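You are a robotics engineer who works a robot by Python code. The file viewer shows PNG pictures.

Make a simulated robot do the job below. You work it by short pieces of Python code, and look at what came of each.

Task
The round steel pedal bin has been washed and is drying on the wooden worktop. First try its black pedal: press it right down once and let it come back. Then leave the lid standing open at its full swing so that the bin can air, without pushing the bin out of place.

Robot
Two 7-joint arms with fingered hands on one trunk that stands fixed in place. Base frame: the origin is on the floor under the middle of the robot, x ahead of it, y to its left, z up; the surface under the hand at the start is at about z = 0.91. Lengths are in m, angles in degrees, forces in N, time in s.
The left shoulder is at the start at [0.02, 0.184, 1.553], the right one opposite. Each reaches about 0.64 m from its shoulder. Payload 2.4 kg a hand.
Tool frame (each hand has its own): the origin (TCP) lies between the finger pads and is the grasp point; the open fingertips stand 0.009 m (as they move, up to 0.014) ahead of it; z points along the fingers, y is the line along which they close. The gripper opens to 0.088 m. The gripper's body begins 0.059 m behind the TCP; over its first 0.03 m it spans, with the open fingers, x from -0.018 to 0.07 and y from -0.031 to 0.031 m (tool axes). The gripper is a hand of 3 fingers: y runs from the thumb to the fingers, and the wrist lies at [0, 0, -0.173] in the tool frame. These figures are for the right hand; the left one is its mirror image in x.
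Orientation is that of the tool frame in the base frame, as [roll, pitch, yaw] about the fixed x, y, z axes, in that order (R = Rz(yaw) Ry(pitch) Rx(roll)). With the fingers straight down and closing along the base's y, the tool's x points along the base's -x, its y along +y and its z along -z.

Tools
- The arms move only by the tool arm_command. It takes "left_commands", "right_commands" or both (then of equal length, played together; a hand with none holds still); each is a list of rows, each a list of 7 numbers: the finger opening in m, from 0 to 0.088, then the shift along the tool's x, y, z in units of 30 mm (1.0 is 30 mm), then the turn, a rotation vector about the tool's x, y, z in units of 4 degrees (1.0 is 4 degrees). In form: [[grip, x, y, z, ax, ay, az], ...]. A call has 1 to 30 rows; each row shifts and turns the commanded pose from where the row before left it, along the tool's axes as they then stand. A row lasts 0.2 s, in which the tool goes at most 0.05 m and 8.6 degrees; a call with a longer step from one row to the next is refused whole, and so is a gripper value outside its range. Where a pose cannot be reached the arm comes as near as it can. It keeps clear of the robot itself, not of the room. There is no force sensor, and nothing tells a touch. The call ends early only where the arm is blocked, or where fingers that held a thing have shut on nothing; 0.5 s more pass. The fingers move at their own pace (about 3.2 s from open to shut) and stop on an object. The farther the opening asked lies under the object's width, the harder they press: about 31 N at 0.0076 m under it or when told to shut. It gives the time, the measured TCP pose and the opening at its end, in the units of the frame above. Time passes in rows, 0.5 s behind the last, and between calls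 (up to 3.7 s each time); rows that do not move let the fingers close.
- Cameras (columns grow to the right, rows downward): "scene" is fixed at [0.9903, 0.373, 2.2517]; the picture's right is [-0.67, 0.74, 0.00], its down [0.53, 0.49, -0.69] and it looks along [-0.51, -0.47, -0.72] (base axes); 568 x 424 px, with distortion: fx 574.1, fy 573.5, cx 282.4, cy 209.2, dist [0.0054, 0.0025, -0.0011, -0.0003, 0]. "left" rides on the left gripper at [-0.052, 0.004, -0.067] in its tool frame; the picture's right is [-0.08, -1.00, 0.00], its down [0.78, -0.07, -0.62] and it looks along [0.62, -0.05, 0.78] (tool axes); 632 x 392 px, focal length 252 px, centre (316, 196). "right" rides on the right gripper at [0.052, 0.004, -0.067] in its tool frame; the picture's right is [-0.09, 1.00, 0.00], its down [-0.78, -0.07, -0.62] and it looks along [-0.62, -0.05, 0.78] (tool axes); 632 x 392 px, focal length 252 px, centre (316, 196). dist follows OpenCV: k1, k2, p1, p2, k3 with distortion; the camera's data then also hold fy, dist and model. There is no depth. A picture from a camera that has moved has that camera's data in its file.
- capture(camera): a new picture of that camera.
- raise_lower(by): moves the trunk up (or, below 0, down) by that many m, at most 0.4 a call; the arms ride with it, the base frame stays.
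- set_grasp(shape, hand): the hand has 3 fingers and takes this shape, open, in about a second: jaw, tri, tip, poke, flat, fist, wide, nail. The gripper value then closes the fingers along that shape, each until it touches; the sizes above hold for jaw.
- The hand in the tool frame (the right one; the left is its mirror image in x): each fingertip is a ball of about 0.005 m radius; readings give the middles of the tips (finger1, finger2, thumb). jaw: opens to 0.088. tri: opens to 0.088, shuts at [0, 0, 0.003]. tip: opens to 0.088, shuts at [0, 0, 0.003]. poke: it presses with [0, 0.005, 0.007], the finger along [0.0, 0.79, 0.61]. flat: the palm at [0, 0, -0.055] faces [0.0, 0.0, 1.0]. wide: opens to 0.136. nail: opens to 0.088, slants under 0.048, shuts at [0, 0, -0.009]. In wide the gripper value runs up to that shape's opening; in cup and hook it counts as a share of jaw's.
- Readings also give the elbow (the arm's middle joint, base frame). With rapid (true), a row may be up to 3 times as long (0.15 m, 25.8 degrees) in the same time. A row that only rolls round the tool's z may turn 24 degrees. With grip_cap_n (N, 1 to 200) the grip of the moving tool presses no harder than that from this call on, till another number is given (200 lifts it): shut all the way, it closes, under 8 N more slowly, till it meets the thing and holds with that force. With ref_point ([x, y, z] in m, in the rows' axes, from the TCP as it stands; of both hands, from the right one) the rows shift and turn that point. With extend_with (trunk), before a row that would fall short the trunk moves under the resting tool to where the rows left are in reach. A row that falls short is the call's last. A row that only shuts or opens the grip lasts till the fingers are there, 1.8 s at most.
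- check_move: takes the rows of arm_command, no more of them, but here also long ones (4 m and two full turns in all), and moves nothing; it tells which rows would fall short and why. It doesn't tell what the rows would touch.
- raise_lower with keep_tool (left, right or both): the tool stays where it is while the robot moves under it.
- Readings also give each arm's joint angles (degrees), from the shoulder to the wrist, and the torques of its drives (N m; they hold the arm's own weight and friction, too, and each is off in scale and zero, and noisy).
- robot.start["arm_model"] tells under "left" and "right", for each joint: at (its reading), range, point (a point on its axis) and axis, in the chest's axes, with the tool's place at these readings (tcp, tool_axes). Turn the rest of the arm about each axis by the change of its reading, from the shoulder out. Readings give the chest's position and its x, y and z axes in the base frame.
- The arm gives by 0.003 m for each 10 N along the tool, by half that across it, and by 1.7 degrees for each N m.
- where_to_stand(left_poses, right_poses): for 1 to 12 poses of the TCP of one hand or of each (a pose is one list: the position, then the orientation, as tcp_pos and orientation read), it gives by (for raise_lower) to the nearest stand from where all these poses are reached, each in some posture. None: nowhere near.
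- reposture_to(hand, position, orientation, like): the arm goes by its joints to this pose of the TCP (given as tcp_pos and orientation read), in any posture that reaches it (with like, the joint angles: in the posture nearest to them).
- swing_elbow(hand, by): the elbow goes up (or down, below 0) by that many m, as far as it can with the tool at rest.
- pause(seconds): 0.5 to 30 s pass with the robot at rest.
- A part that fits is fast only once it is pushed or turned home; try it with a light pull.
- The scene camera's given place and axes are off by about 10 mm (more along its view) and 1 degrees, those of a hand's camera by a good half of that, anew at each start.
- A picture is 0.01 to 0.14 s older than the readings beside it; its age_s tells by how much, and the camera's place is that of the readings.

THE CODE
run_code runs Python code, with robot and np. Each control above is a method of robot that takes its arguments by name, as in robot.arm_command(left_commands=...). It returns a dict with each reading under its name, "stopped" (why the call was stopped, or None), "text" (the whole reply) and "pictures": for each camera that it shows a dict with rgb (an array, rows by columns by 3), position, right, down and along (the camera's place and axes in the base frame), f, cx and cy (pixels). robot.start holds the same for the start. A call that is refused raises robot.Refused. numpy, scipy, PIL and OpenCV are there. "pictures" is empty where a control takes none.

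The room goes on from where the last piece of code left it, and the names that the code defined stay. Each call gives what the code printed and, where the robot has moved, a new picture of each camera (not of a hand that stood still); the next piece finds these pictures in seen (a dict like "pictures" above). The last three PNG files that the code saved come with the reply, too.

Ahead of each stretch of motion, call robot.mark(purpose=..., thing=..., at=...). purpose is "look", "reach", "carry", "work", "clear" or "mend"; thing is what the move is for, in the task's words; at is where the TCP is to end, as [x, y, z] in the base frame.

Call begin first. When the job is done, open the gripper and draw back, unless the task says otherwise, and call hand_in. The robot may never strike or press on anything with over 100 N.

Request:
begin()

```text
The code runs in /workdir/runs/start0.
t: 0.0
left_tcp_pos: [0.2762, -0.0097, 1.6277]
left_orientation: [-180.0, 0.0, 180.0]
left_finger_gap: 0.0878
left_shape: jaw
left_fingertips: [[-0.0079, 0.0489, 0.0035], [0.0083, 0.049, 0.0029], [0.0004, -0.0501, 0.0027]]
left_joint angles: [139.0, 5.1, 82.4, 70.8, 137.4, 103.1, -21.9]
left_joint torques: [5.69, 1.1, 1.25, -1.74, -0.03, 0.02, -0.01]
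left_elbow: [0.1789, 0.1796, 1.735]
right_tcp_pos: [0.264, -0.2247, 1.603]
right_orientation: [-179.9, 0.0, 179.9]
right_finger_gap: 0.088
right_shape: jaw
right_fingertips: [[0.0078, 0.0481, 0.0037], [-0.008, 0.0488, 0.0046], [0.0003, -0.05, 0.0035]]
right_joint angles: [166.3, 45.6, 42.0, 101.7, -43.0, -98.3, -52.3]
right_joint torques: [3.49, -3.05, 1.57, -1.56, -0.03, 0.0, -0.03]
right_elbow: [0.0826, -0.3445, 1.7245]
trunk travel left (down, up): [-0.767, 0.063]
chest position: [0.0002, 0.0004, 1.5526]
chest axes: [[1.0, 0.0, -0.0002], [0.0, 1.0, 0.0001], [0.0002, -0.0001, 1.0]]
at 0 s; pictures: scene, right, left
```

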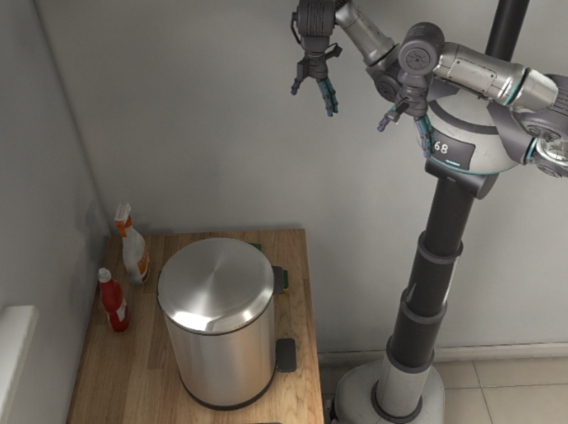

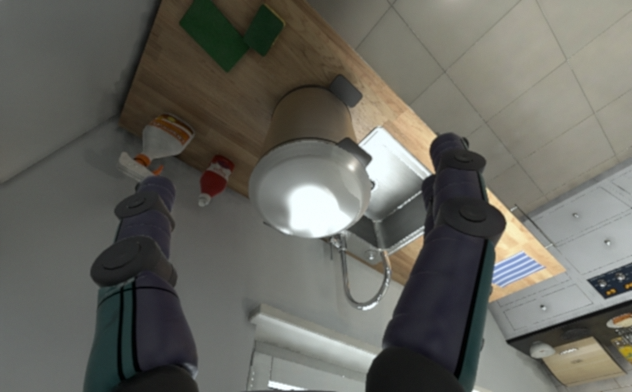

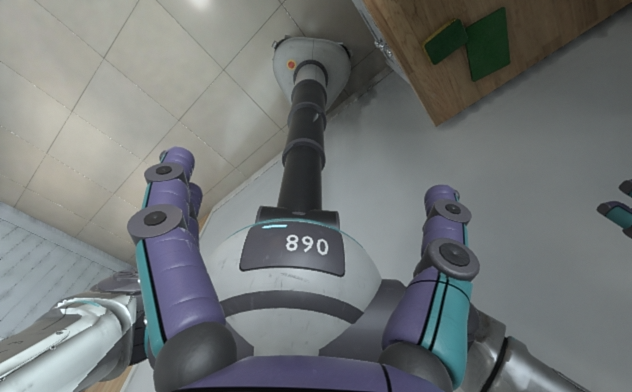

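```python
from PIL import Image
import numpy as np, cv2
st=robot.start
print(st.keys())
for k,p in st['pictures'].items():
    print(k,{a:b for a,b in p.items() if a!='rgb'})
print(st['arm_model'])
def crop(p,box,s,name):
    im=Image.fromarray(p['rgb']).crop(box)
    im=im.resize((im.width*s,im.height*s),Image.BICUBIC); im.save(name)
crop(st['pictures']['scene'],(130,210,340,424),5,'a.png')
crop(st['pictures']['right'],(220,50,420,260),5,'b.png')
```

```text
dict_keys(['stopped', 'text', 't', 'left_tcp_pos', 'left_orientation', 'left_finger_gap', 'left_shape', 'left_fingertips', 'left_joint angles', 'left_joint torques', 'left_elbow', 'right_tcp_pos', 'right_orientation', 'right_finger_gap', 'right_shape', 'right_fingertips', 'right_joint angles', 'right_joint torques', 'right_elbow', 'trunk travel left (down, up)', 'chest position', 'chest axes', 'pictures', 'arm_model'])
scene {'position': array([0.9903, 0.373 , 2.2517]), 'right': array([-0.6736,  0.7391,  0.    ]), 'down': array([ 0.5326,  0.4854, -0.6933]), 'along': array([-0.5124, -0.467 , -0.7206]), 'f': 574.1, 'cx': 282.4, 'cy': 209.2, 'fy': 573.5, 'dist': array([ 0.0054,  0.0025, -0.0011, -0.0003,  0.    ]), 'model': 'radial', 'age_s': 0.024}
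right {'position': array([ 0.2123, -0.2224,  1.6684]), 'right': array([8.630e-02, 9.963e-01, 2.000e-04]), 'down': array([ 0.7812, -0.0678,  0.6206]), 'along': array([ 0.6183, -0.0534, -0.7841]), 'f': 252.2, 'cx': 316.0, 'cy': 196.0, 'age_s': 0.029}
left {'position': array([ 0.3276, -0.0063,  1.6951]), 'right': array([ 8.700e-02, -9.962e-01, -9.000e-04]), 'down': array([-0.7806, -0.0688,  0.6212]), 'along': array([-0.619 , -0.0534, -0.7835]), 'f': 252.2, 'cx': 316.0, 'cy': 196.0, 'age_s': 0.025}
{'left': {'at': [139.01, 5.06, 82.43, 70.85, 137.4, 103.14, -21.86], 'range': [[-66.0, 170.0], [-23.0, 147.0], [-147.0, 147.0], [2.0, 144.0], [-164.0, 164.0], [-115.0, 115.0], [-172.0, 172.0]], 'point': [[0.0197, 0.1233, 0.0002], [0.0197, 0.1845, 0.0002], [0.0666, 0.1908, 0.0542], [0.1801, 0.1797, 0.1796], [0.2205, 0.1265, 0.2144], [0.2749, -0.0092, 0.2486], [0.2749, -0.0092, 0.1936]], 'axis': [[0.0, -1.0, 0.0001], [-0.7549, 0.0001, 0.6558], [-0.6533, -0.0882, -0.752], [0.7407, 0.1312, -0.6589], [-0.3625, 0.9038, -0.2275], [0.9281, 0.3723, 0.0002], [-0.0003, 0.0001, 1.0]], 'slides': [False, False, False, False, False, False, False], 'tcp': [0.275, -0.0092, 0.0755], 'tool_axes': [[-1.0, 0.0, -0.0003], [0.0, 1.0, -0.0001], [0.0003, -0.0001, -1.0]]}, 'right': {'at': [166.28, 45.63, 42.01, 101.66, -43.02, -98.31, -52.34], 'range': [[-66.0, 170.0], [-23.0, 147.0], [-147.0, 147.0], [2.0, 144.0], [-164.0, 164.0], [-115.0, 115.0], [-172.0, 172.0]], 'point': [[0.0197, -0.123, 0.0002], [0.0197, -0.1842, 0.0003], [0.0316, -0.2355, 0.049], [0.0812, -0.3429, 0.1703], [0.1453, -0.3161, 0.1996], [0.2631, -0.2256, 0.2214], [0.2631, -0.2256, 0.1664]], 'axis': [[0.0, -1.0, 0.0001], [0.9715, 0.0, -0.2369], [0.1657, -0.7148, 0.6794], [-0.5244, 0.5196, 0.6745], [0.7845, 0.6028, 0.1455], [0.6092, -0.793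, 0.0007], [0.0012, 0.0001, -1.0]], 'slides': [False, False, False, False, False, False, False], 'tcp': [0.2633, -0.2256, 0.0483], 'tool_axes': [[-1.0, 0.0022, -0.0012], [0.0022, 1.0, 0.0001], [0.0012, 0.0001, -1.0]]}}
at 0 s; pictures: a.png, b.png
```

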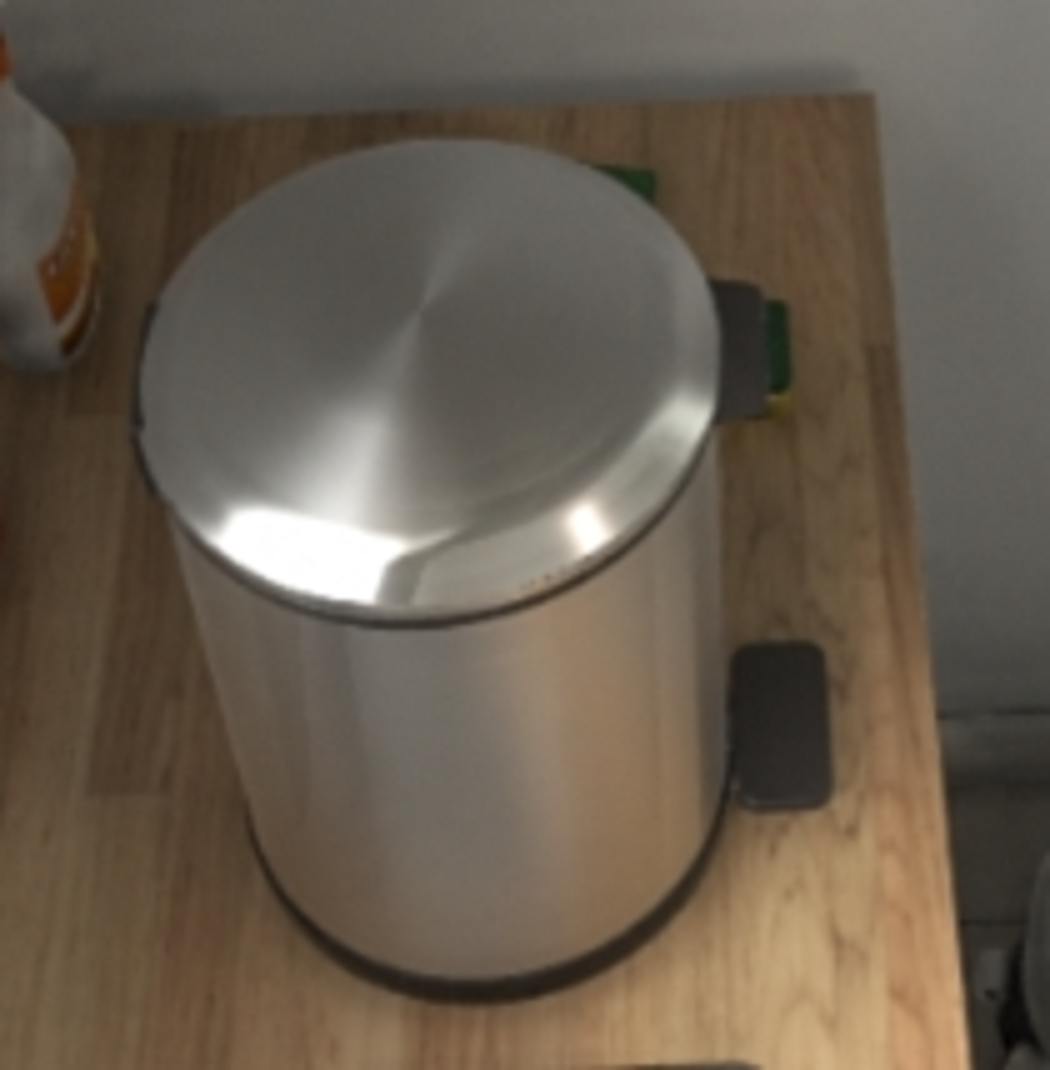

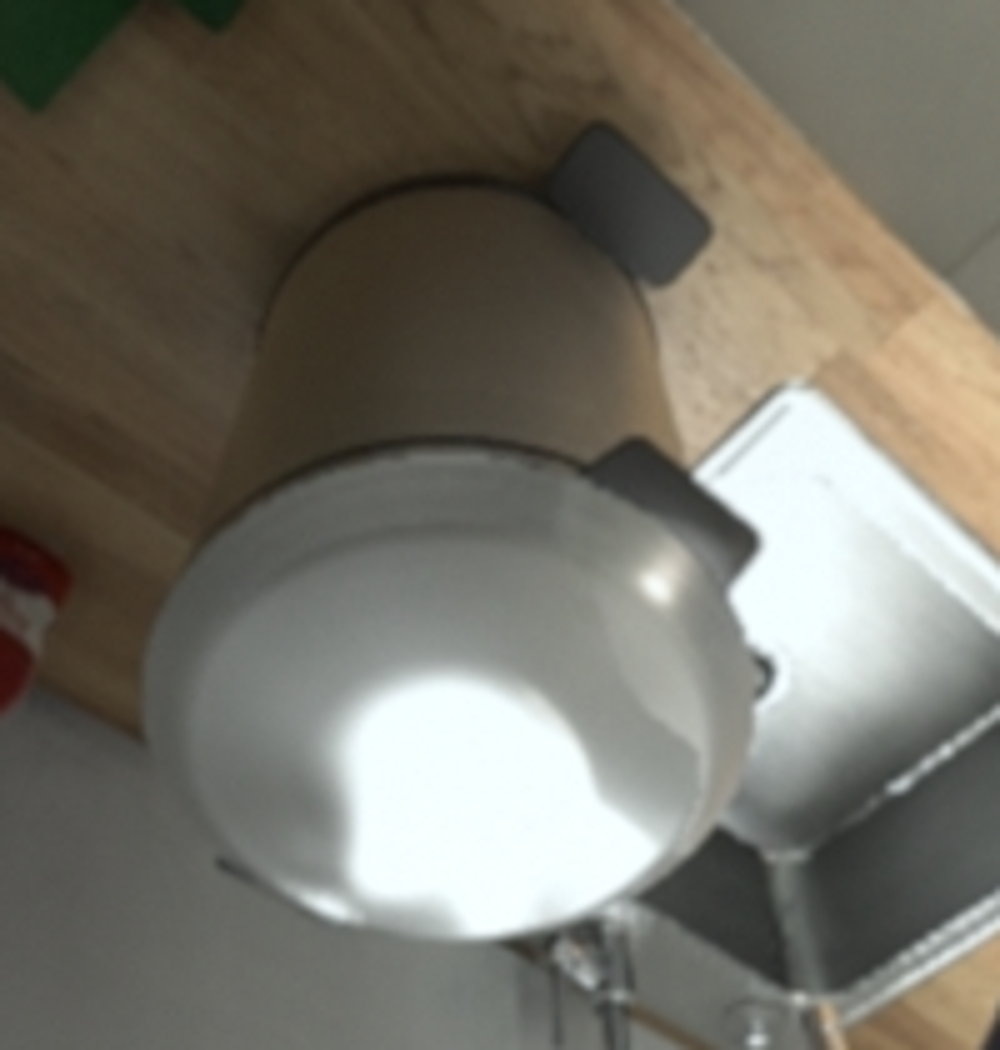

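```python
from scipy.spatial.transform import Rotation as Rot
from scipy.optimize import least_squares
np.set_printoptions(precision=4,suppress=True,linewidth=160)
def ray(p,u,v):
    fx=p['f'];fy=p.get('fy',fx)
    x=(u-p['cx'])/fx;y=(v-p['cy'])/fy
    if 'dist' in p:
        K=np.array([[fx,0,p['cx']],[0,fy,p['cy']],[0,0,1]])
        x,y=cv2.undistortPoints(np.array([[[u,v]]],float),K,np.array(p['dist']))[0,0]
    d=np.array(p['right'])*x+np.array(p['down'])*y+np.array(p['along'])
    return np.array(p['position']),d/np.linalg.norm(d)
def onz(p,u,v,z):
    o,d=ray(p,u,v);return o+d*(z-o[2])/d[2]
def proj(p,X):
    X=np.atleast_2d(X)-np.array(p['position'])
    z=X@np.array(p['along']);x=X@np.array(p['right'])/z;y=X@np.array(p['down'])/z
    if 'dist' in p:
        k1,k2,p1,p2,k3=p['dist'];r=x*x+y*y;s=1+k1*r+k2*r*r
        x,y=x*s+2*p1*x*y+p2*(r+2*x*x),y*s+p1*(r+2*y*y)+2*p2*x*y
    return np.c_[x*p['f']+p['cx'],y*p.get('fy',p['f'])+p['cy']]
def tri(*rs):
    A=np.zeros((3,3));b=np.zeros(3)
    for o,d in rs:
        M=np.eye(3)-np.outer(d,d);A+=M;b+=M@o
    X=np.linalg.solve(A,b)
    return X,[np.linalg.norm(np.cross(X-o,d)) for o,d in rs]
S0=st['pictures']['scene'];R0=st['pictures']['right'];L0=st['pictures']['left']
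sa=lambda x,y:(130+(x+.5)/5-.5,210+(y+.5)/5-.5)
rb=lambda x,y:(220+(x+.5)/5-.5,50+(y+.5)/5-.5)
for n,a,b in [('pedal far outer',(826,640),(601,112)),('pedal near outer',(834,806),(719,230)),('pedal near inner',(738,812),(657,294)),('tab far outer',(760,282),(636,432)),('tab near outer',(767,416),(765,543)),('hinge far',(150,305),(218,862))]:
    print(n,tri(ray(S0,*sa(*a)),ray(R0,*rb(*b))))
print('edge S',[onz(S0,*sa(*q),.91) for q in [(875,95),(970,1060)]])
print('edge R',[onz(R0,*rb(*q),.91) for q in [(670,0),(1000,335)]])
print('edge L',[onz(L0,*q,.91) for q in [(436,125),(362,0),(620,0)]])
print('base S',[onz(S0,*sa(*q),.91) for q in [(248,830),(300,925),(470,1002),(650,935),(725,810)]])
```

```text
pedal far outer (array([ 0.3735, -0.1609,  0.9125]), [np.float64(0.01233404626677386), np.float64(0.012334046266774054)])
pedal near outer (array([ 0.4428, -0.0942,  0.911 ]), [np.float64(0.01234999279523522), np.float64(0.0123499927952351)])
pedal near inner (array([ 0.4774, -0.1295,  0.9097]), [np.float64(0.01287093371220913), np.float64(0.012870933712209228)])
tab far outer (array([ 0.4083, -0.1745,  1.2425]), [np.float64(0.011203715066351427), np.float64(0.011203715066351339)])
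tab near outer (array([ 0.4595, -0.1246,  1.24  ]), [np.float64(0.011843956347751157), np.float64(0.011843956347751153)])
hinge far (array([ 0.5983, -0.365 ,  1.2502]), [np.float64(0.0132986583852969), np.float64(0.01329865838529692)])
edge S [array([ 0.0518, -0.3879,  0.91  ]), array([0.4915, 0.0517, 0.91  ])]
edge R [array([ 0.3301, -0.1333,  0.91  ]), array([0.5281, 0.0697, 0.91  ])]
edge L [array([ 0.0346, -0.4223,  0.91  ]), array([ 0.3298, -0.1189,  0.91  ]), array([ 0.3849, -0.7501,  0.91  ])]
base S [array([ 0.6457, -0.295 ,  0.91  ]), array([ 0.6618, -0.2369,  0.91  ]), array([ 0.6325, -0.146 ,  0.91  ]), array([ 0.549 , -0.1053,  0.91  ]), array([ 0.4747, -0.1237,  0.91  ])]
at 0 s; pictures: none, as the robot has not moved
```

```python
def pose(r,h):
    return np.array(r[h+'_tcp_pos']),Rot.from_euler('xyz',r[h+'_orientation'],degrees=True).as_matrix()
def tips(r,h):
    p,R=pose(r,h);return p+np.array(r[h+'_fingertips'])@R.T
def show(p,box,s,name,pts=None,lines=None,gamma=1.0):
    im=Image.fromarray(p['rgb']).crop(box)
    im=np.array(im.resize((im.width*s,im.height*s),Image.BICUBIC))
    if gamma!=1: im=(255*(im/255.)**gamma).astype(np.uint8)
    f=lambda X:((proj(p,X)-np.array(box[:2])+.5)*s-.5)
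    if pts is not None:
        for q in f(pts): cv2.circle(im,(int(q[0]),int(q[1])),3,(255,0,0),-1)
    if lines is not None:
        for L in lines: cv2.polylines(im,[f(L).round().astype(np.int32)],False,(0,255,0),1)
    Image.fromarray(im).save(name)
T=np.vstack([tips(st,'right'),tips(st,'left')])
print(T,proj(S0,T))
show(S0,(270,50,450,170),6,'a.png',T,gamma=.7)
show(R0,(0,0,632,392),2,'b.png',T[:3],gamma=.7)
show(L0,(0,0,632,392),2,'c.png',np.vstack([T,[0,0,0],[0,0,.3],[0,0,.6],[0,0,.9]]),gamma=.7)
```

```text
[[ 0.2563 -0.1766  1.5992]
 [ 0.2721 -0.1759  1.5983]
 [ 0.2636 -0.2747  1.5996]
 [ 0.2841  0.0392  1.6242]
 [ 0.2679  0.0393  1.6248]
 [ 0.2758 -0.0598  1.625 ]] [[328.3443 102.3397]
 [323.3466 106.496 ]
 [287.8008  84.1725]
 [417.9889 148.1659]
 [423.3638 143.3677]
 [373.2989 121.3234]]
at 0 s; pictures: a.png, b.png, c.png
```

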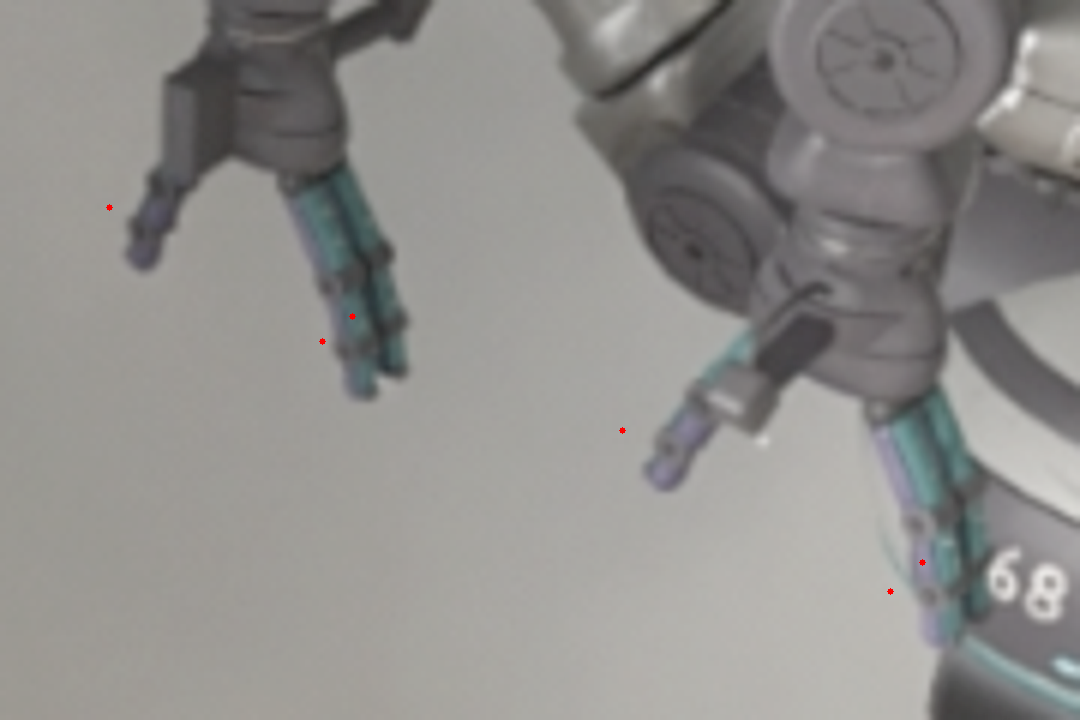

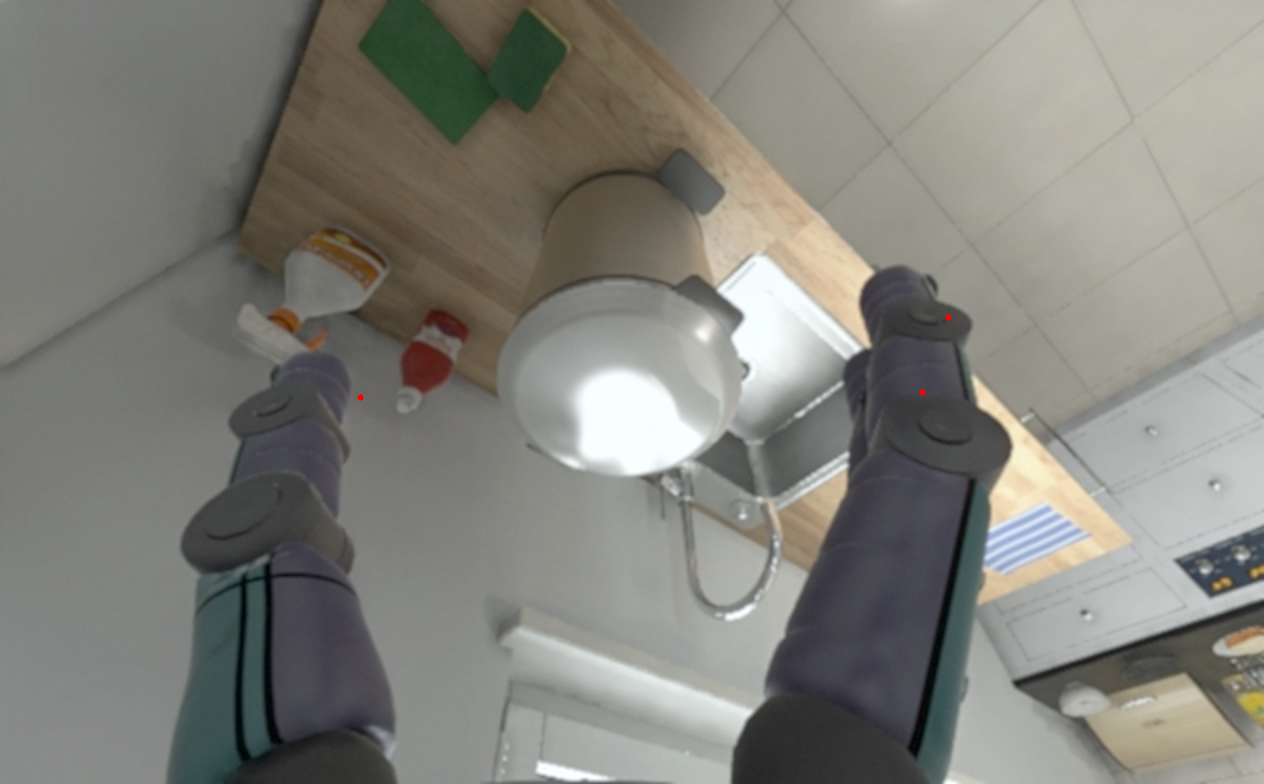

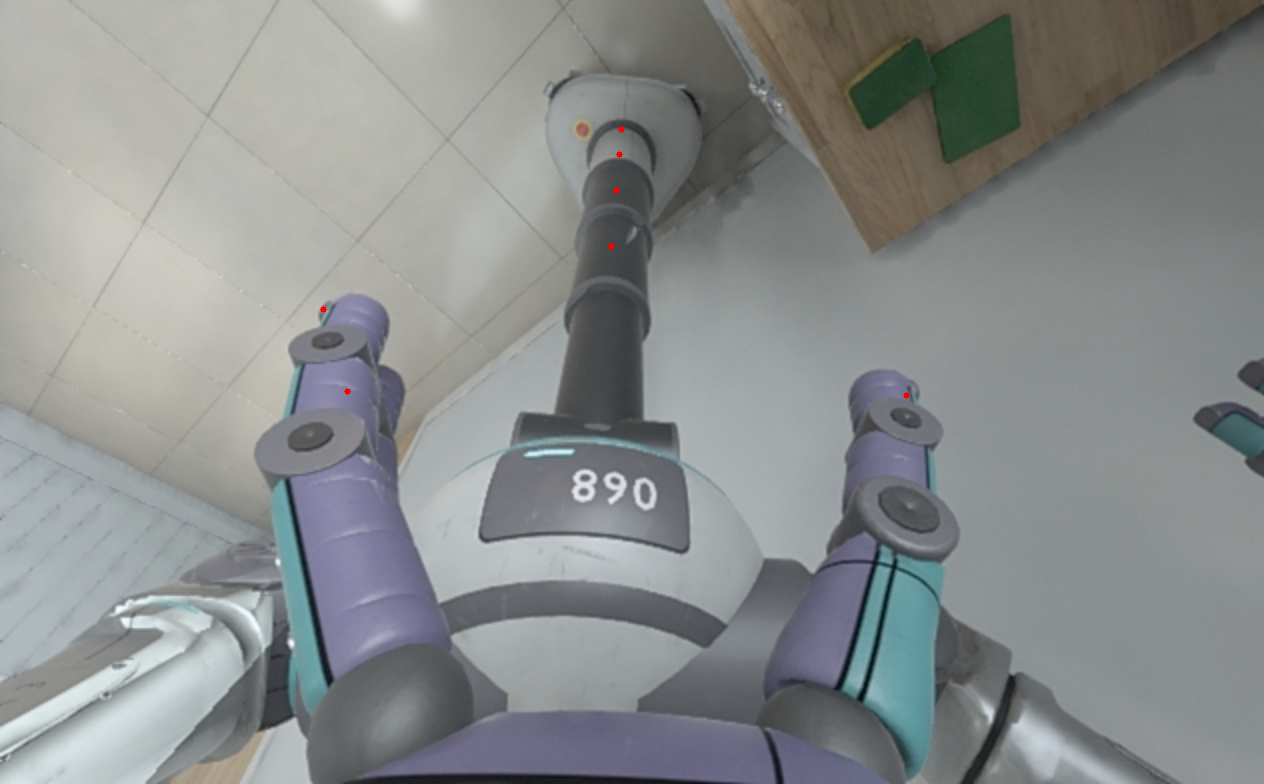

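```python
show(R0,(160,0,400,180),5,'a.png',gamma=.7)
show(L0,(380,0,560,140),6,'b.png',gamma=.7)
show(S0,(80,190,568,424),3,'c.png',np.array([[0,0,0],[0,0,.3],[0,0,.6],[0,0,.9]]),gamma=.7)
```

```text
at 0 s; pictures: a.png, b.png, c.png
```

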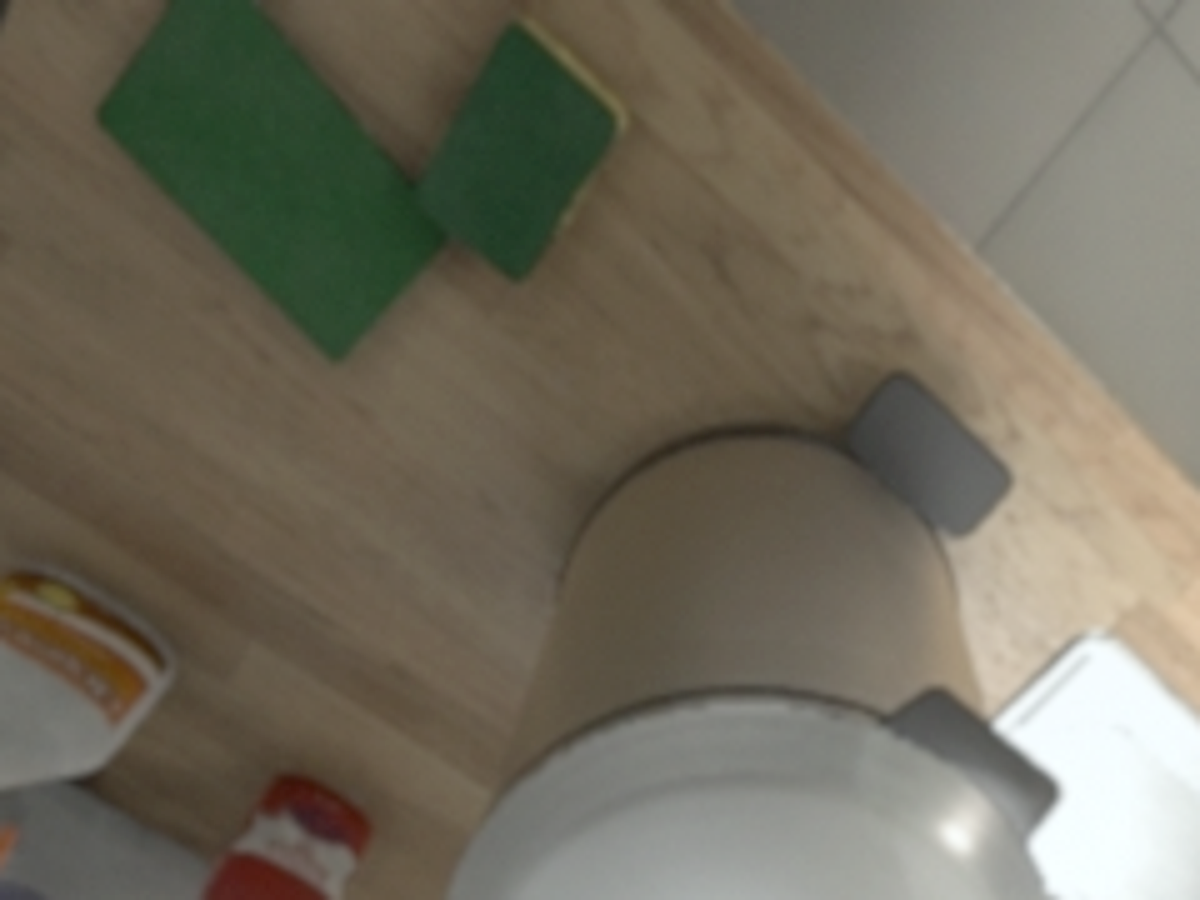

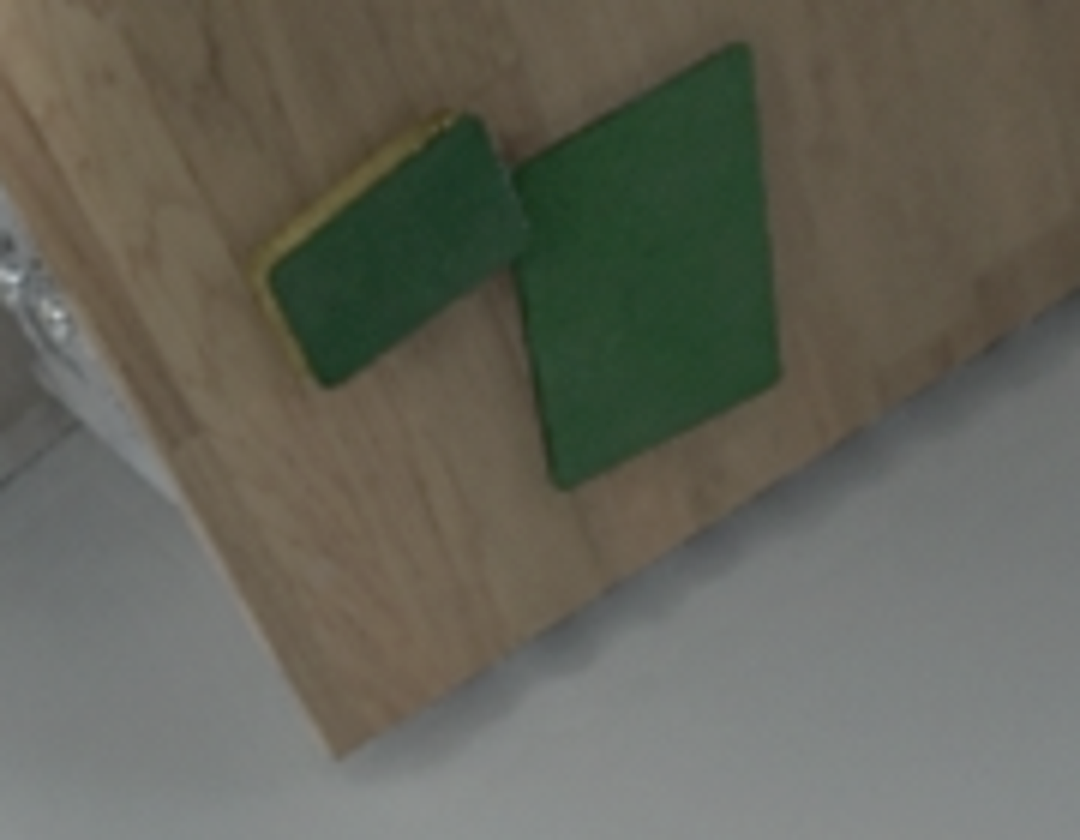

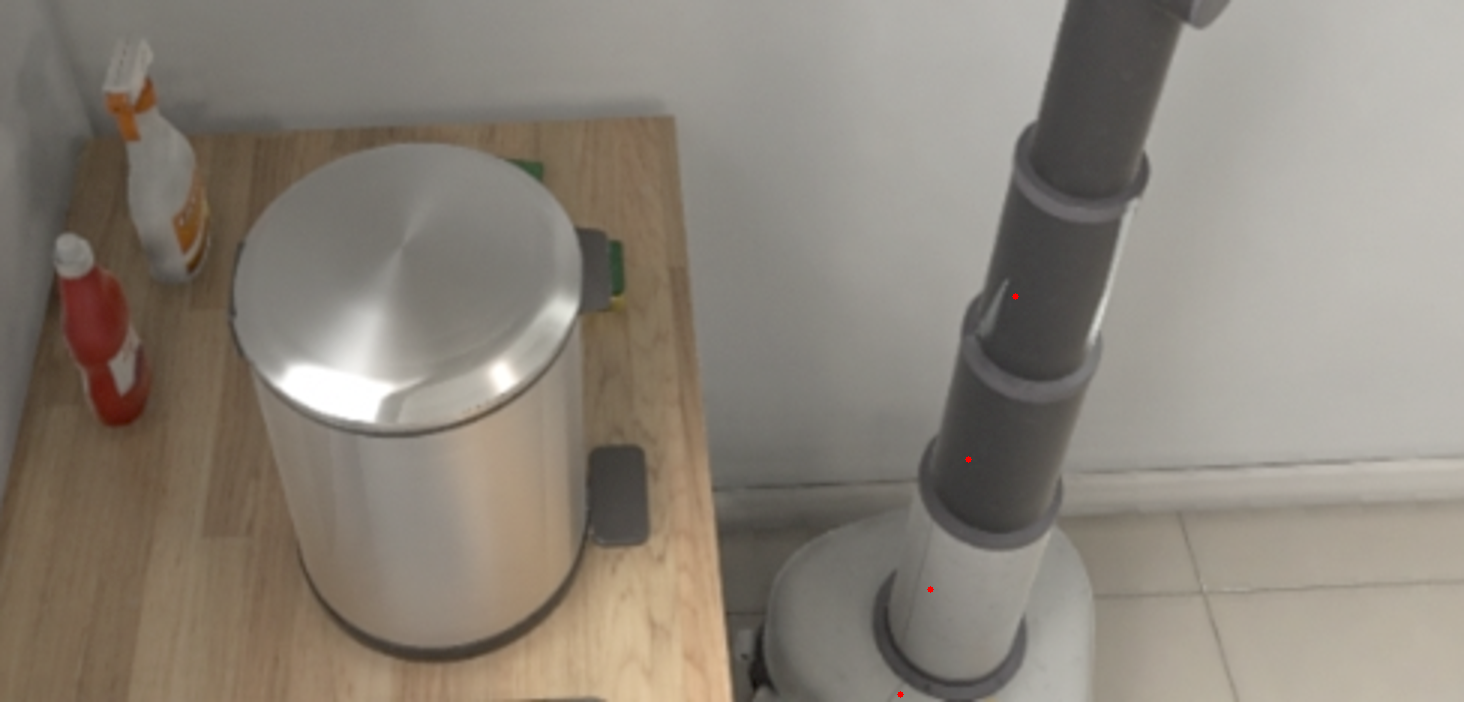

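```python
def cp(x0,y0,s): return lambda x,y:(x0+(x+.5)/s-.5,y0+(y+.5)/s-.5)
s6=cp(270,50,6);s3=cp(80,190,3);r2=cp(0,0,2);r5=cp(160,0,5);l6=cp(380,0,6)
for q in [(783,12),(890,143),(1133,119),(972,243),(1191,226)]: print('R',q,onz(R0,*r2(*q),0))
for q in [(447,138),(208,117),(563,8),(357,243),(146,222),(472,334)]: print('L',q,onz(L0,*r2(*q),0))
print(onz(S0,*s3(1203,591),0))
def corr(p,c):
    B=np.array([p['right'],p['down'],p['along']]).T
    U,_,Vt=np.linalg.svd(B);B=U@Vt
    q=dict(p);B2=B@Rot.from_rotvec(c[3:]).as_matrix()
    q['position']=np.array(p['position'])+B@c[:3]
    q['right'],q['down'],q['along']=B2.T
    return q
```

```text
R (783, 12) [0.2852 0.1707 0.    ]
R (890, 143) [0.6343 0.525  0.    ]
R (1133, 119) [0.6298 1.2249 0.    ]
R (972, 243) [0.9791 0.8761 0.    ]
R (1191, 226) [0.9817 1.5867 0.    ]
L (447, 138) [-0.0699  0.5311  0.    ]
L (208, 117) [-0.074   1.2364  0.    ]
L (563, 8) [0.2791 0.1775 0.    ]
L (357, 243) [-0.4351  0.8895  0.    ]
L (146, 222) [-0.4222  1.5831  0.    ]
L (472, 334) [-0.7747  0.5319  0.    ]
[-0.4064  0.2248  0.    ]
at 0 s; pictures: none, as the robot has not moved
```

```python
pics={'S':('s',S0),'R':('r',R0),'L':('l',L0)}
known=[('S',s6(395,365),T[0],.7),('S',s6(361,386),T[1],.7),('S',s6(143,254),T[2],.7),('S',s6(938,632),T[3],.7),('S',s6(974,606),T[4],1),('S',s6(664,473),T[5],.7),
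('R',r2(892,297),T[0],3),('R',r2(871,377),T[1],3),('R',r2(320,382),T[2],3),
('L',r2(357,325),T[3],3),('L',r2(377,393),T[4],3),('L',r2(879,399),T[5],3)]
feat={'clothA':[('R',r5(338,364)),('L',l6(749,38))],'clothB':[('R',r5(94,118)),('L',l6(782,381))],'clothC':[('L',l6(556,495)),('S',sa(657,170))],
'sp1':[('R',r5(519,285)),('L',l6(478,108))],'sp2':[('R',r5(622,125)),('L',l6(266,273)),('S',sa(793,392))],'sp3':[('R',r5(516,18)),('L',l6(322,394)),('S',sa(790,300))],
'corner':[('L',l6(338,763)),('S',sa(875,95))],'bcorner':[('R',r2(238,248)),('S',s3(90,138))],'plank':[('L',l6(172,456)),('S',sa(893,345))],
'cap':[('R',r2(405,406)),('S',s3(71,243))],
'pfo':[('S',sa(826,640)),('R',rb(601,112))],'pno':[('S',sa(834,803)),('R',rb(719,230))],'pni':[('S',sa(736,808)),('R',rb(657,294))],
'tfo':[('S',sa(760,282)),('R',rb(636,434))],'tno':[('S',sa(767,414)),('R',rb(765,543))],'hinge':[('S',sa(150,305)),('R',rb(218,862))]}
tiles=[('R',r2(783,12),0,0),('R',r2(890,143),1,0),('R',r2(1133,119),2,1),('R',r2(972,243),2,0),('L',r2(447,138),0,1),('L',r2(208,117),1,2),('L',r2(563,8),0,0),('L',r2(357,243),0,2),('L',r2(146,222),1,3),('L',r2(472,334),-1,2),('S',s3(1203,591),-1,1)]
def BA():
    names=list(feat)
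    X0=np.array([tri(*[ray(pics[k][1],*uv) for k,uv in feat[n]])[0] for n in names])
    def unpack(x): return {'s':x[0:6],'r':x[6:12],'l':x[12:18]},x[18:22],x[22:].reshape(-1,3)
    def res(x):
        C,g,X=unpack(x);P={k:corr(p,C[c]) for k,(c,p) in pics.items()};r=[]
        r+=list(C['s']/[.01,.01,.02,.0175,.0175,.0175])
        for c in 'rl': r+=list(C[c]/[.006,.006,.01,.01,.01,.01])
        for k,uv,Xk,s in known: r+=list((proj(P[k],Xk)[0]-uv)/s)
        for n,Xn in zip(names,X):
            for k,uv in feat[n]: r+=list((proj(P[k],Xn)[0]-uv)/.7)
        e1=g[3]*np.array([np.cos(g[2]),np.sin(g[2]),0]);e2=np.array([-e1[1],e1[0],0])
        for k,uv,i,j in tiles: r+=list((proj(P[k],np.array([g[0],g[1],0])+i*e1+j*e2)[0]-uv)/.8)
        zs=[X[names.index(n)][2] for n in('corner','bcorner','plank')]
        r+=[(z-np.mean(zs))/.001 for z in zs]+[(np.mean(zs)-.91)/.006]
        return np.array(r)
    o=least_squares(res,np.r_[np.zeros(18),.28,.175,np.pi/4,.5,X0.ravel()],loss='soft_l1')
    C,g,X=unpack(o.x);print('rms',np.sqrt(np.mean(o.fun**2)),np.abs(o.fun).max());print(C,g)
    return C,dict(zip(names,X))
C,F=BA()
for n in F: print(n,F[n])
```

```text
rms 0.3838510816205814 1.6587889515309762
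{'s': array([-0.0064, -0.0025,  0.0071,  0.012 , -0.0059,  0.0048]), 'r': array([ 0.008 ,  0.0029, -0.0017, -0.0022, -0.0002,  0.0053]), 'l': array([ 0.0001, -0.0006, -0.0095,  0.0036, -0.0015, -0.0018])} [0.2912 0.1844 0.7858 0.5001]
clothA [ 0.3581 -0.4711  0.9157]
clothB [ 0.2373 -0.5562  0.916 ]
clothC [ 0.1797 -0.4772  0.9141]
sp1 [ 0.3255 -0.3587  0.9395]
sp2 [ 0.2615 -0.2936  0.9361]
sp3 [ 0.2171 -0.3347  0.9416]
corner [ 0.0367 -0.4242  0.9087]
bcorner [ 0.4716 -0.857   0.9089]
plank [ 0.1803 -0.2857  0.9087]
cap [ 0.6368 -0.5701  1.131 ]
pfo [ 0.3768 -0.1645  0.9513]
pno [ 0.4434 -0.1007  0.9495]
pni [ 0.477  -0.1355  0.9474]
tfo [ 0.4095 -0.1776  1.2657]
tno [ 0.4587 -0.1298  1.2625]
hinge [ 0.5975 -0.3661  1.2668]
at 0 s; pictures: none, as the robot has not moved
```

```python
Sc=corr(S0,C['s']);Rc=corr(R0,C['r'])
th=np.linspace(0,2*np.pi,721)
def circ(c,r,z): return np.c_[c[0]+r*np.cos(th),c[1]+r*np.sin(th),np.full_like(th,z)]
def dist2(P,uv):
    a=P[:-1];b=P[1:];t=np.clip(((uv-a)*(b-a)).sum(1)/((b-a)**2).sum(1),0,1)
    d=np.linalg.norm(a+t[:,None]*(b-a)-uv,axis=1);i=d.argmin();e=b[i]-a[i];w=uv-a[i]
    return d[i]*np.sign(e[0]*w[1]-e[1]*w[0])
rimS=[sa(*q) for q in [(143,450),(190,535),(290,603),(400,622),(510,601),(620,540),(700,450)]]
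rimR=[rb(*q) for q in [(190,570),(270,495),(360,457),(450,447),(540,458)]]
baseS=[sa(*q) for q in [(248,830),(300,925),(380,983),(470,1002),(570,985),(650,935),(725,810)]]
def res(x):
    c=x[:2];r=[]
    r+=[dist2(proj(Sc,circ(c,x[2],x[3])),np.array(q)) for q in rimS]
    r+=[dist2(proj(Rc,circ(c,x[2],x[3])),np.array(q)) for q in rimR]
    r+=[dist2(proj(Sc,circ(c,x[4],.909)),np.array(q)) for q in baseS]
    return r
o=least_squares(res,[.54,-.25,.125,1.26,.12]);print(o.x,o.fun)
bc=o.x[:2];rl=o.x[2];zl=o.x[3];rbs=o.x[4]
Ls=[circ(bc,rl,zl),circ(bc,rbs,.909)]
show(Sc,(130,210,340,424),5,'a.png',np.array(list(F.values())),Ls)
show(Rc,(220,50,420,260),5,'b.png',np.array(list(F.values())),Ls)
pm=(F['pfo']+F['pno'])/2;tm=(F['tfo']+F['tno'])/2
for m in(pm,tm): d=m[:2]-bc;print(m,np.linalg.norm(d),np.degrees(np.arctan2(d[1],d[0])))
```

```text
[ 0.5359 -0.2561  0.1231  1.255   0.1211] [ 0.3014 -0.033   0.488   0.4977 -0.3924 -0.8804  0.6454 -0.6285 -0.3672  0.0168  0.0619  0.3434  1.3375 -0.7501 -0.7131 -0.4533 -0.0701 -0.0882  0.7889]
[ 0.4101 -0.1326  0.9504] 0.176258685047656 135.55720563452255
[ 0.4341 -0.1537  1.2641] 0.1443899788192768 134.8519782677722
at 0 s; pictures: a.png, b.png
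```

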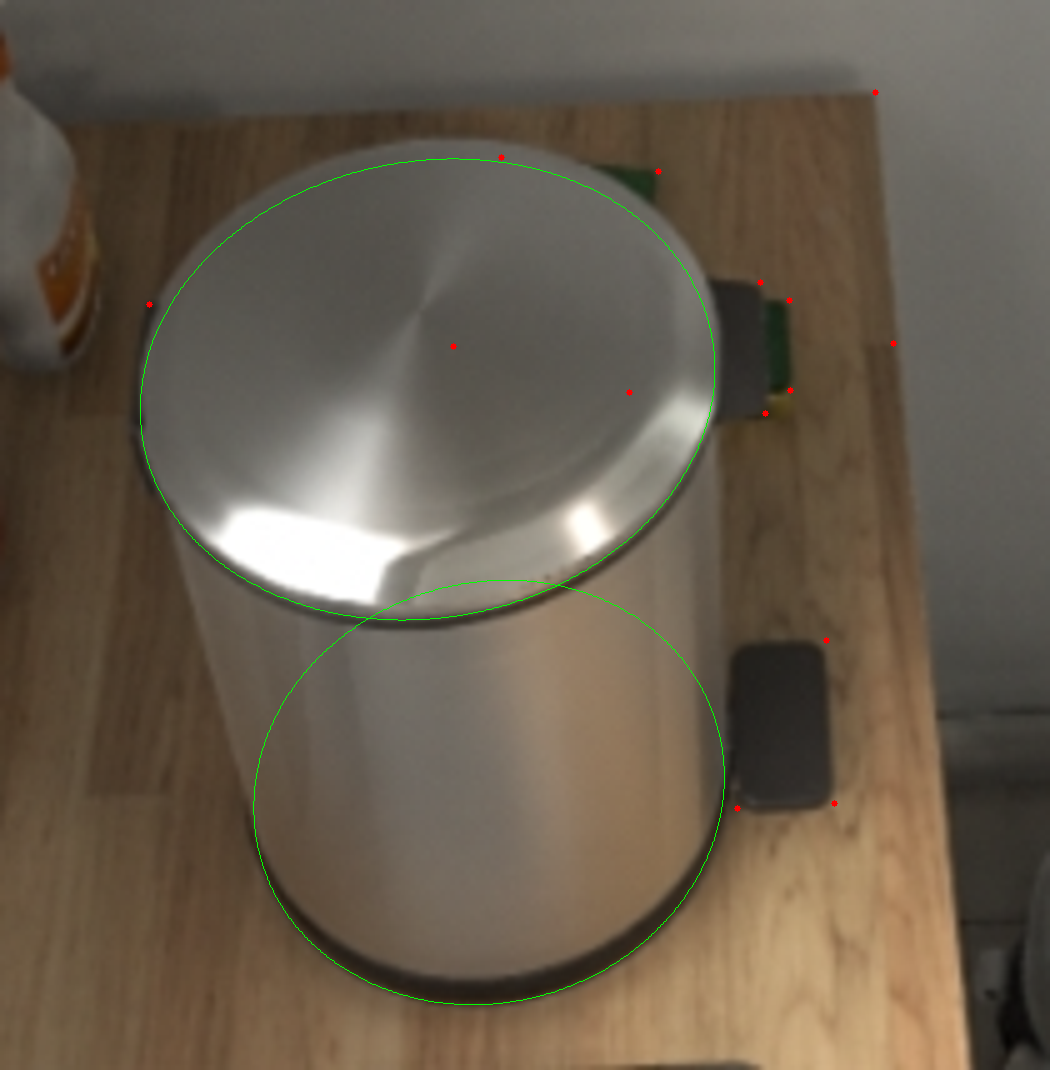

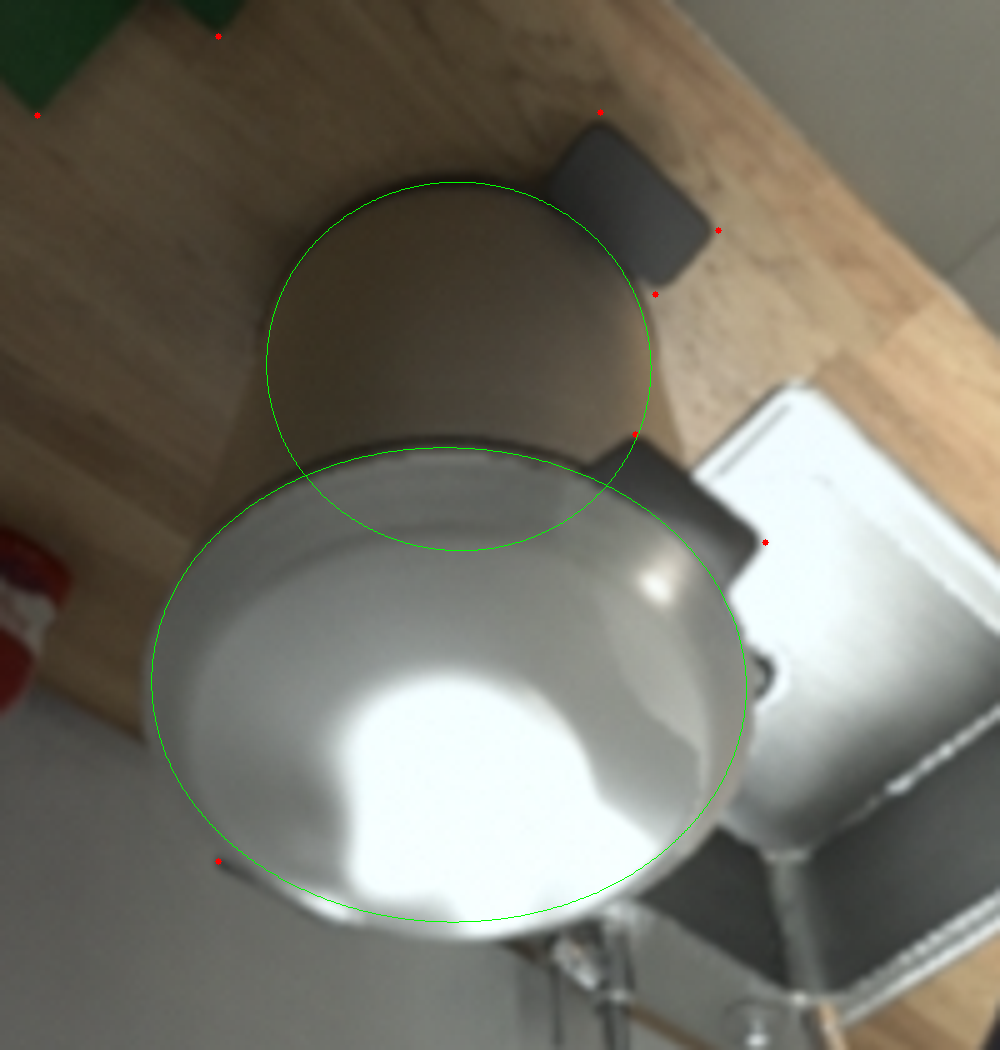

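```python
from scipy.spatial.transform import Slerp
fd=np.array([-1,1,0])/2**.5; sd=np.array([1,1,0])/2**.5; up=np.array([0,0,1.])
B0=np.array([bc[0],bc[1],0])
def W(f,s,z): return B0+f*fd+s*sd+z*up
def Bn(X): X=np.atleast_2d(X)-B0; return np.c_[X@fd,X@sd,X[:,2]]
Rdown=np.diag([-1.,1,-1])
def ori(az,tilt,roll=0): # tilt from straight down toward azimuth az
    return Rot.from_euler('z',az,degrees=True).as_matrix()@Rot.from_euler('y',-tilt,degrees=True).as_matrix()@Rdown@Rot.from_euler('z',roll,degrees=True).as_matrix()
def eul(R): return list(Rot.from_matrix(R).as_euler('xyz',degrees=True))
def torows(p,R,poses,g):
    rows=[]
    for i,(q,Q) in enumerate(poses):
        gi=g[i] if hasattr(g,'__len__') else g
        rows.append([float(gi)]+[float(v) for v in R.T@(q-p)/.03]+[float(v) for v in Rot.from_matrix(R.T@Q).as_rotvec(degrees=True)/4])
        p,R=q,Q
    return rows
Rp=ori(-30,22)
print(robot.where_to_stand(right_poses=[list(W(.16,0,z))+eul(Rp) for z in(1.0,.92)])['text'])
def arc(t,rad=.257,s=-.015,off=-.012):
    t=np.radians(t);return W(-.123+rad*np.cos(t)-off*np.sin(t),s,1.262+rad*np.sin(t)+off*np.cos(t))
for ts in ([0,30,60,80],[90],[95],[100],[105]):
    print(ts,[arc(t) for t in ts],robot.where_to_stand(right_poses=[list(arc(t))+eul(ori(-18,89)) for t in ts])['text'])
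```

```text
by: -0.4
[0, 30, 60, 80] [array([ 0.4306, -0.1719,  1.25  ]), array([ 0.4507, -0.192 ,  1.3801]), array([ 0.5141, -0.2554,  1.4786]), array([ 0.5724, -0.3137,  1.513 ])] by: -0.1
[90] [array([ 0.6038, -0.3451,  1.519 ])] by: 0.0
[95] [array([ 0.6197, -0.361 ,  1.5191])] by: None
[100] [array([ 0.6355, -0.3768,  1.5172])] by: None
[105] [array([ 0.6511, -0.3925,  1.5133])] by: None
at 0 s; pictures: scene
```

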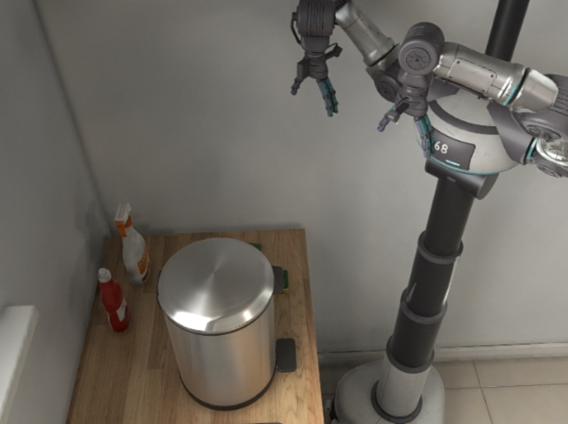

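```python
AM=st['arm_model']['right']
def fk(q,AM=AM):
    R=np.eye(3);t=np.zeros(3);pts=[];axs=[]
    for a,p,qi,q0 in zip(AM['axis'],AM['point'],q,AM['at']):
        a=np.array(a)/np.linalg.norm(a);p=np.array(p)
        pts.append(R@p+t);axs.append(R@a)
        Q=Rot.from_rotvec(a*np.radians(qi-q0)).as_matrix()
        t=t+R@(p-Q@p);R=R@Q
    return R@np.array(AM['tcp'])+t,R@np.array(AM['tool_axes']).T,np.array(pts),np.array(axs)
p0,Rs0=pose(st,'right')
for az,tl in[(-30,22),(-20,30),(-10,30),(-20,35)]:
    print(az,tl,robot.where_to_stand(right_poses=[list(W(.16,0,z))+eul(ori(az,tl)) for z in(1.0,.92)])['text'])
for dz in(.25,.3,.35):
  for az,tl in[(-30,22),(-20,28)]:
    Rp=ori(az,tl)
    r=robot.check_move(right_commands=torows(p0,Rs0,[(W(.16,0,1.0+dz),Rp),(W(.16,0,.92+dz),Rp)],0))
    print(dz,az,tl,r['text'])
```

```text
-30 22 by: -0.4
-20 30 by: -0.4
-10 30 by: -0.3
-20 35 by: -0.3
0.25 -30 22 every row is in reach
right fingertips at the last pose, as now bent (base frame): [[0.442, -0.098, 1.162], [0.455, -0.105, 1.168], [0.399, -0.187, 1.166]]
0.25 -20 28 every row is in reach
right fingertips at the last pose, as now bent (base frame): [[0.435, -0.095, 1.162], [0.448, -0.1, 1.169], [0.407, -0.191, 1.166]]
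0.3 -30 22 every row is in reach
right fingertips at the last pose, as now bent (base frame): [[0.442, -0.098, 1.212], [0.455, -0.105, 1.218], [0.399, -0.187, 1.216]]
0.3 -20 28 every row is in reach
right fingertips at the last pose, as now bent (base frame): [[0.435, -0.095, 1.212], [0.448, -0.1, 1.219], [0.407, -0.191, 1.216]]
0.35 -30 22 every row is in reach
right fingertips at the last pose, as now bent (base frame): [[0.442, -0.098, 1.262], [0.455, -0.105, 1.268], [0.399, -0.187, 1.266]]
0.35 -20 28 every row is in reach
right fingertips at the last pose, as now bent (base frame): [[0.435, -0.096, 1.262], [0.448, -0.1, 1.269], [0.407, -0.191, 1.266]]
at 0 s; pictures: scene
```

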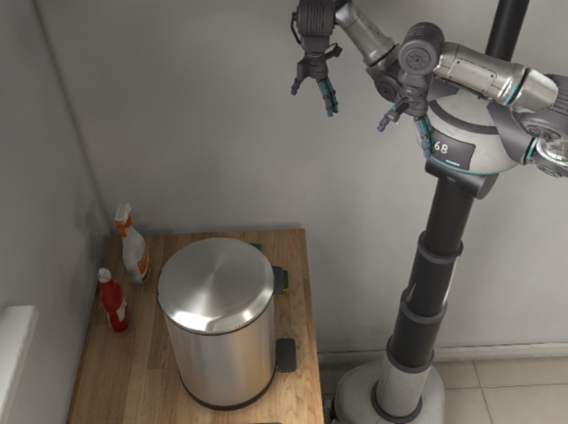

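```python
def ease(n):
    t=np.arange(1,n+1)/n;return .5-.5*np.cos(np.pi*t)
def seg(p,R,q,Q,n,via=None):
    sl=Slerp([0,1],Rot.from_matrix([R,Q]));out=[]
    for u in np.clip(ease(n),0,1):
        x=p+(q-p)*u if via is None else (1-u)**2*p+2*u*(1-u)*via+u*u*q
        out.append((x,sl(u).as_matrix()))
    return out
def rep(r):
    p,R=pose(r,'right')
    print('stopped',r['stopped'],'t',r['t'],'tcp',p,'bin',Bn(p)[0],'ori',r['right_orientation'],'gap',r['right_finger_gap'])
    print(' tips',r['right_fingertips'],'\n q',r['right_joint angles'],'tau',r['right_joint torques'],'elbow',r['right_elbow'],'chest',r['chest position'])
Rp=ori(-30,22);pre=W(.16,0,.995)
robot.mark(purpose='reach',thing='black pedal',at=list(pre))
r=robot.raise_lower(by=-.27);rep(r)
p,R=pose(r,'right')
ps=seg(p,R,pre,Rp,16,via=W(.2,-.02,1.12))
rows=torows(p,R,ps,0)
print(max(np.linalg.norm(x[1:4]) for x in rows)*.03)
ck=robot.check_move(right_commands=rows);print(ck['text'])
if 'every row is in reach' in ck['text'] and not r['stopped']:
    r=robot.arm_command(right_commands=rows);rep(r);cur=ps[-1];r_pre=r
```

```text
stopped None t 3.9 tcp [ 0.2629 -0.2262  1.3317] bin [ 0.2142 -0.1719  1.3317] ori [-179.9, 0.1, 179.9] gap 0.088
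 tips [[0.0078, 0.0481, 0.0037], [-0.008, 0.0488, 0.0046], [0.0003, -0.05, 0.0035]] 
 q [166.2, 45.7, 42.3, 101.6, -43.1, -98.4, -52.2] tau [3.17, -2.61, 1.44, -1.33, -0.08, 0.05, -0.01] elbow [0.0835, -0.3424, 1.453] chest [-0.0, 0.0, 1.2826]
0.03948014189028557
every row is in reach
right fingertips at the last pose, as now bent (base frame): [[0.443, -0.096, 0.988], [0.455, -0.104, 0.994], [0.399, -0.185, 0.992]]
stopped None t 7.6 tcp [ 0.4228 -0.1414  0.9954] bin [0.1611 0.0011 0.9954] ori [179.8, 21.8, 150.0] gap 0.0001
 tips [[0.0078, 0.0021, 0.0029], [-0.0081, 0.0017, 0.0038], [-0.0004, -0.0064, 0.0032]] 
 q [107.0, 4.0, 22.8, 83.8, -85.8, -33.3, 17.8] tau [7.68, 0.23, 0.74, -1.17, -0.09, -0.04, -0.03] elbow [0.2571, -0.1904, 1.3333] chest [0.0001, 0.0001, 1.2827]
at 8 s; pictures: scene, right, left
```

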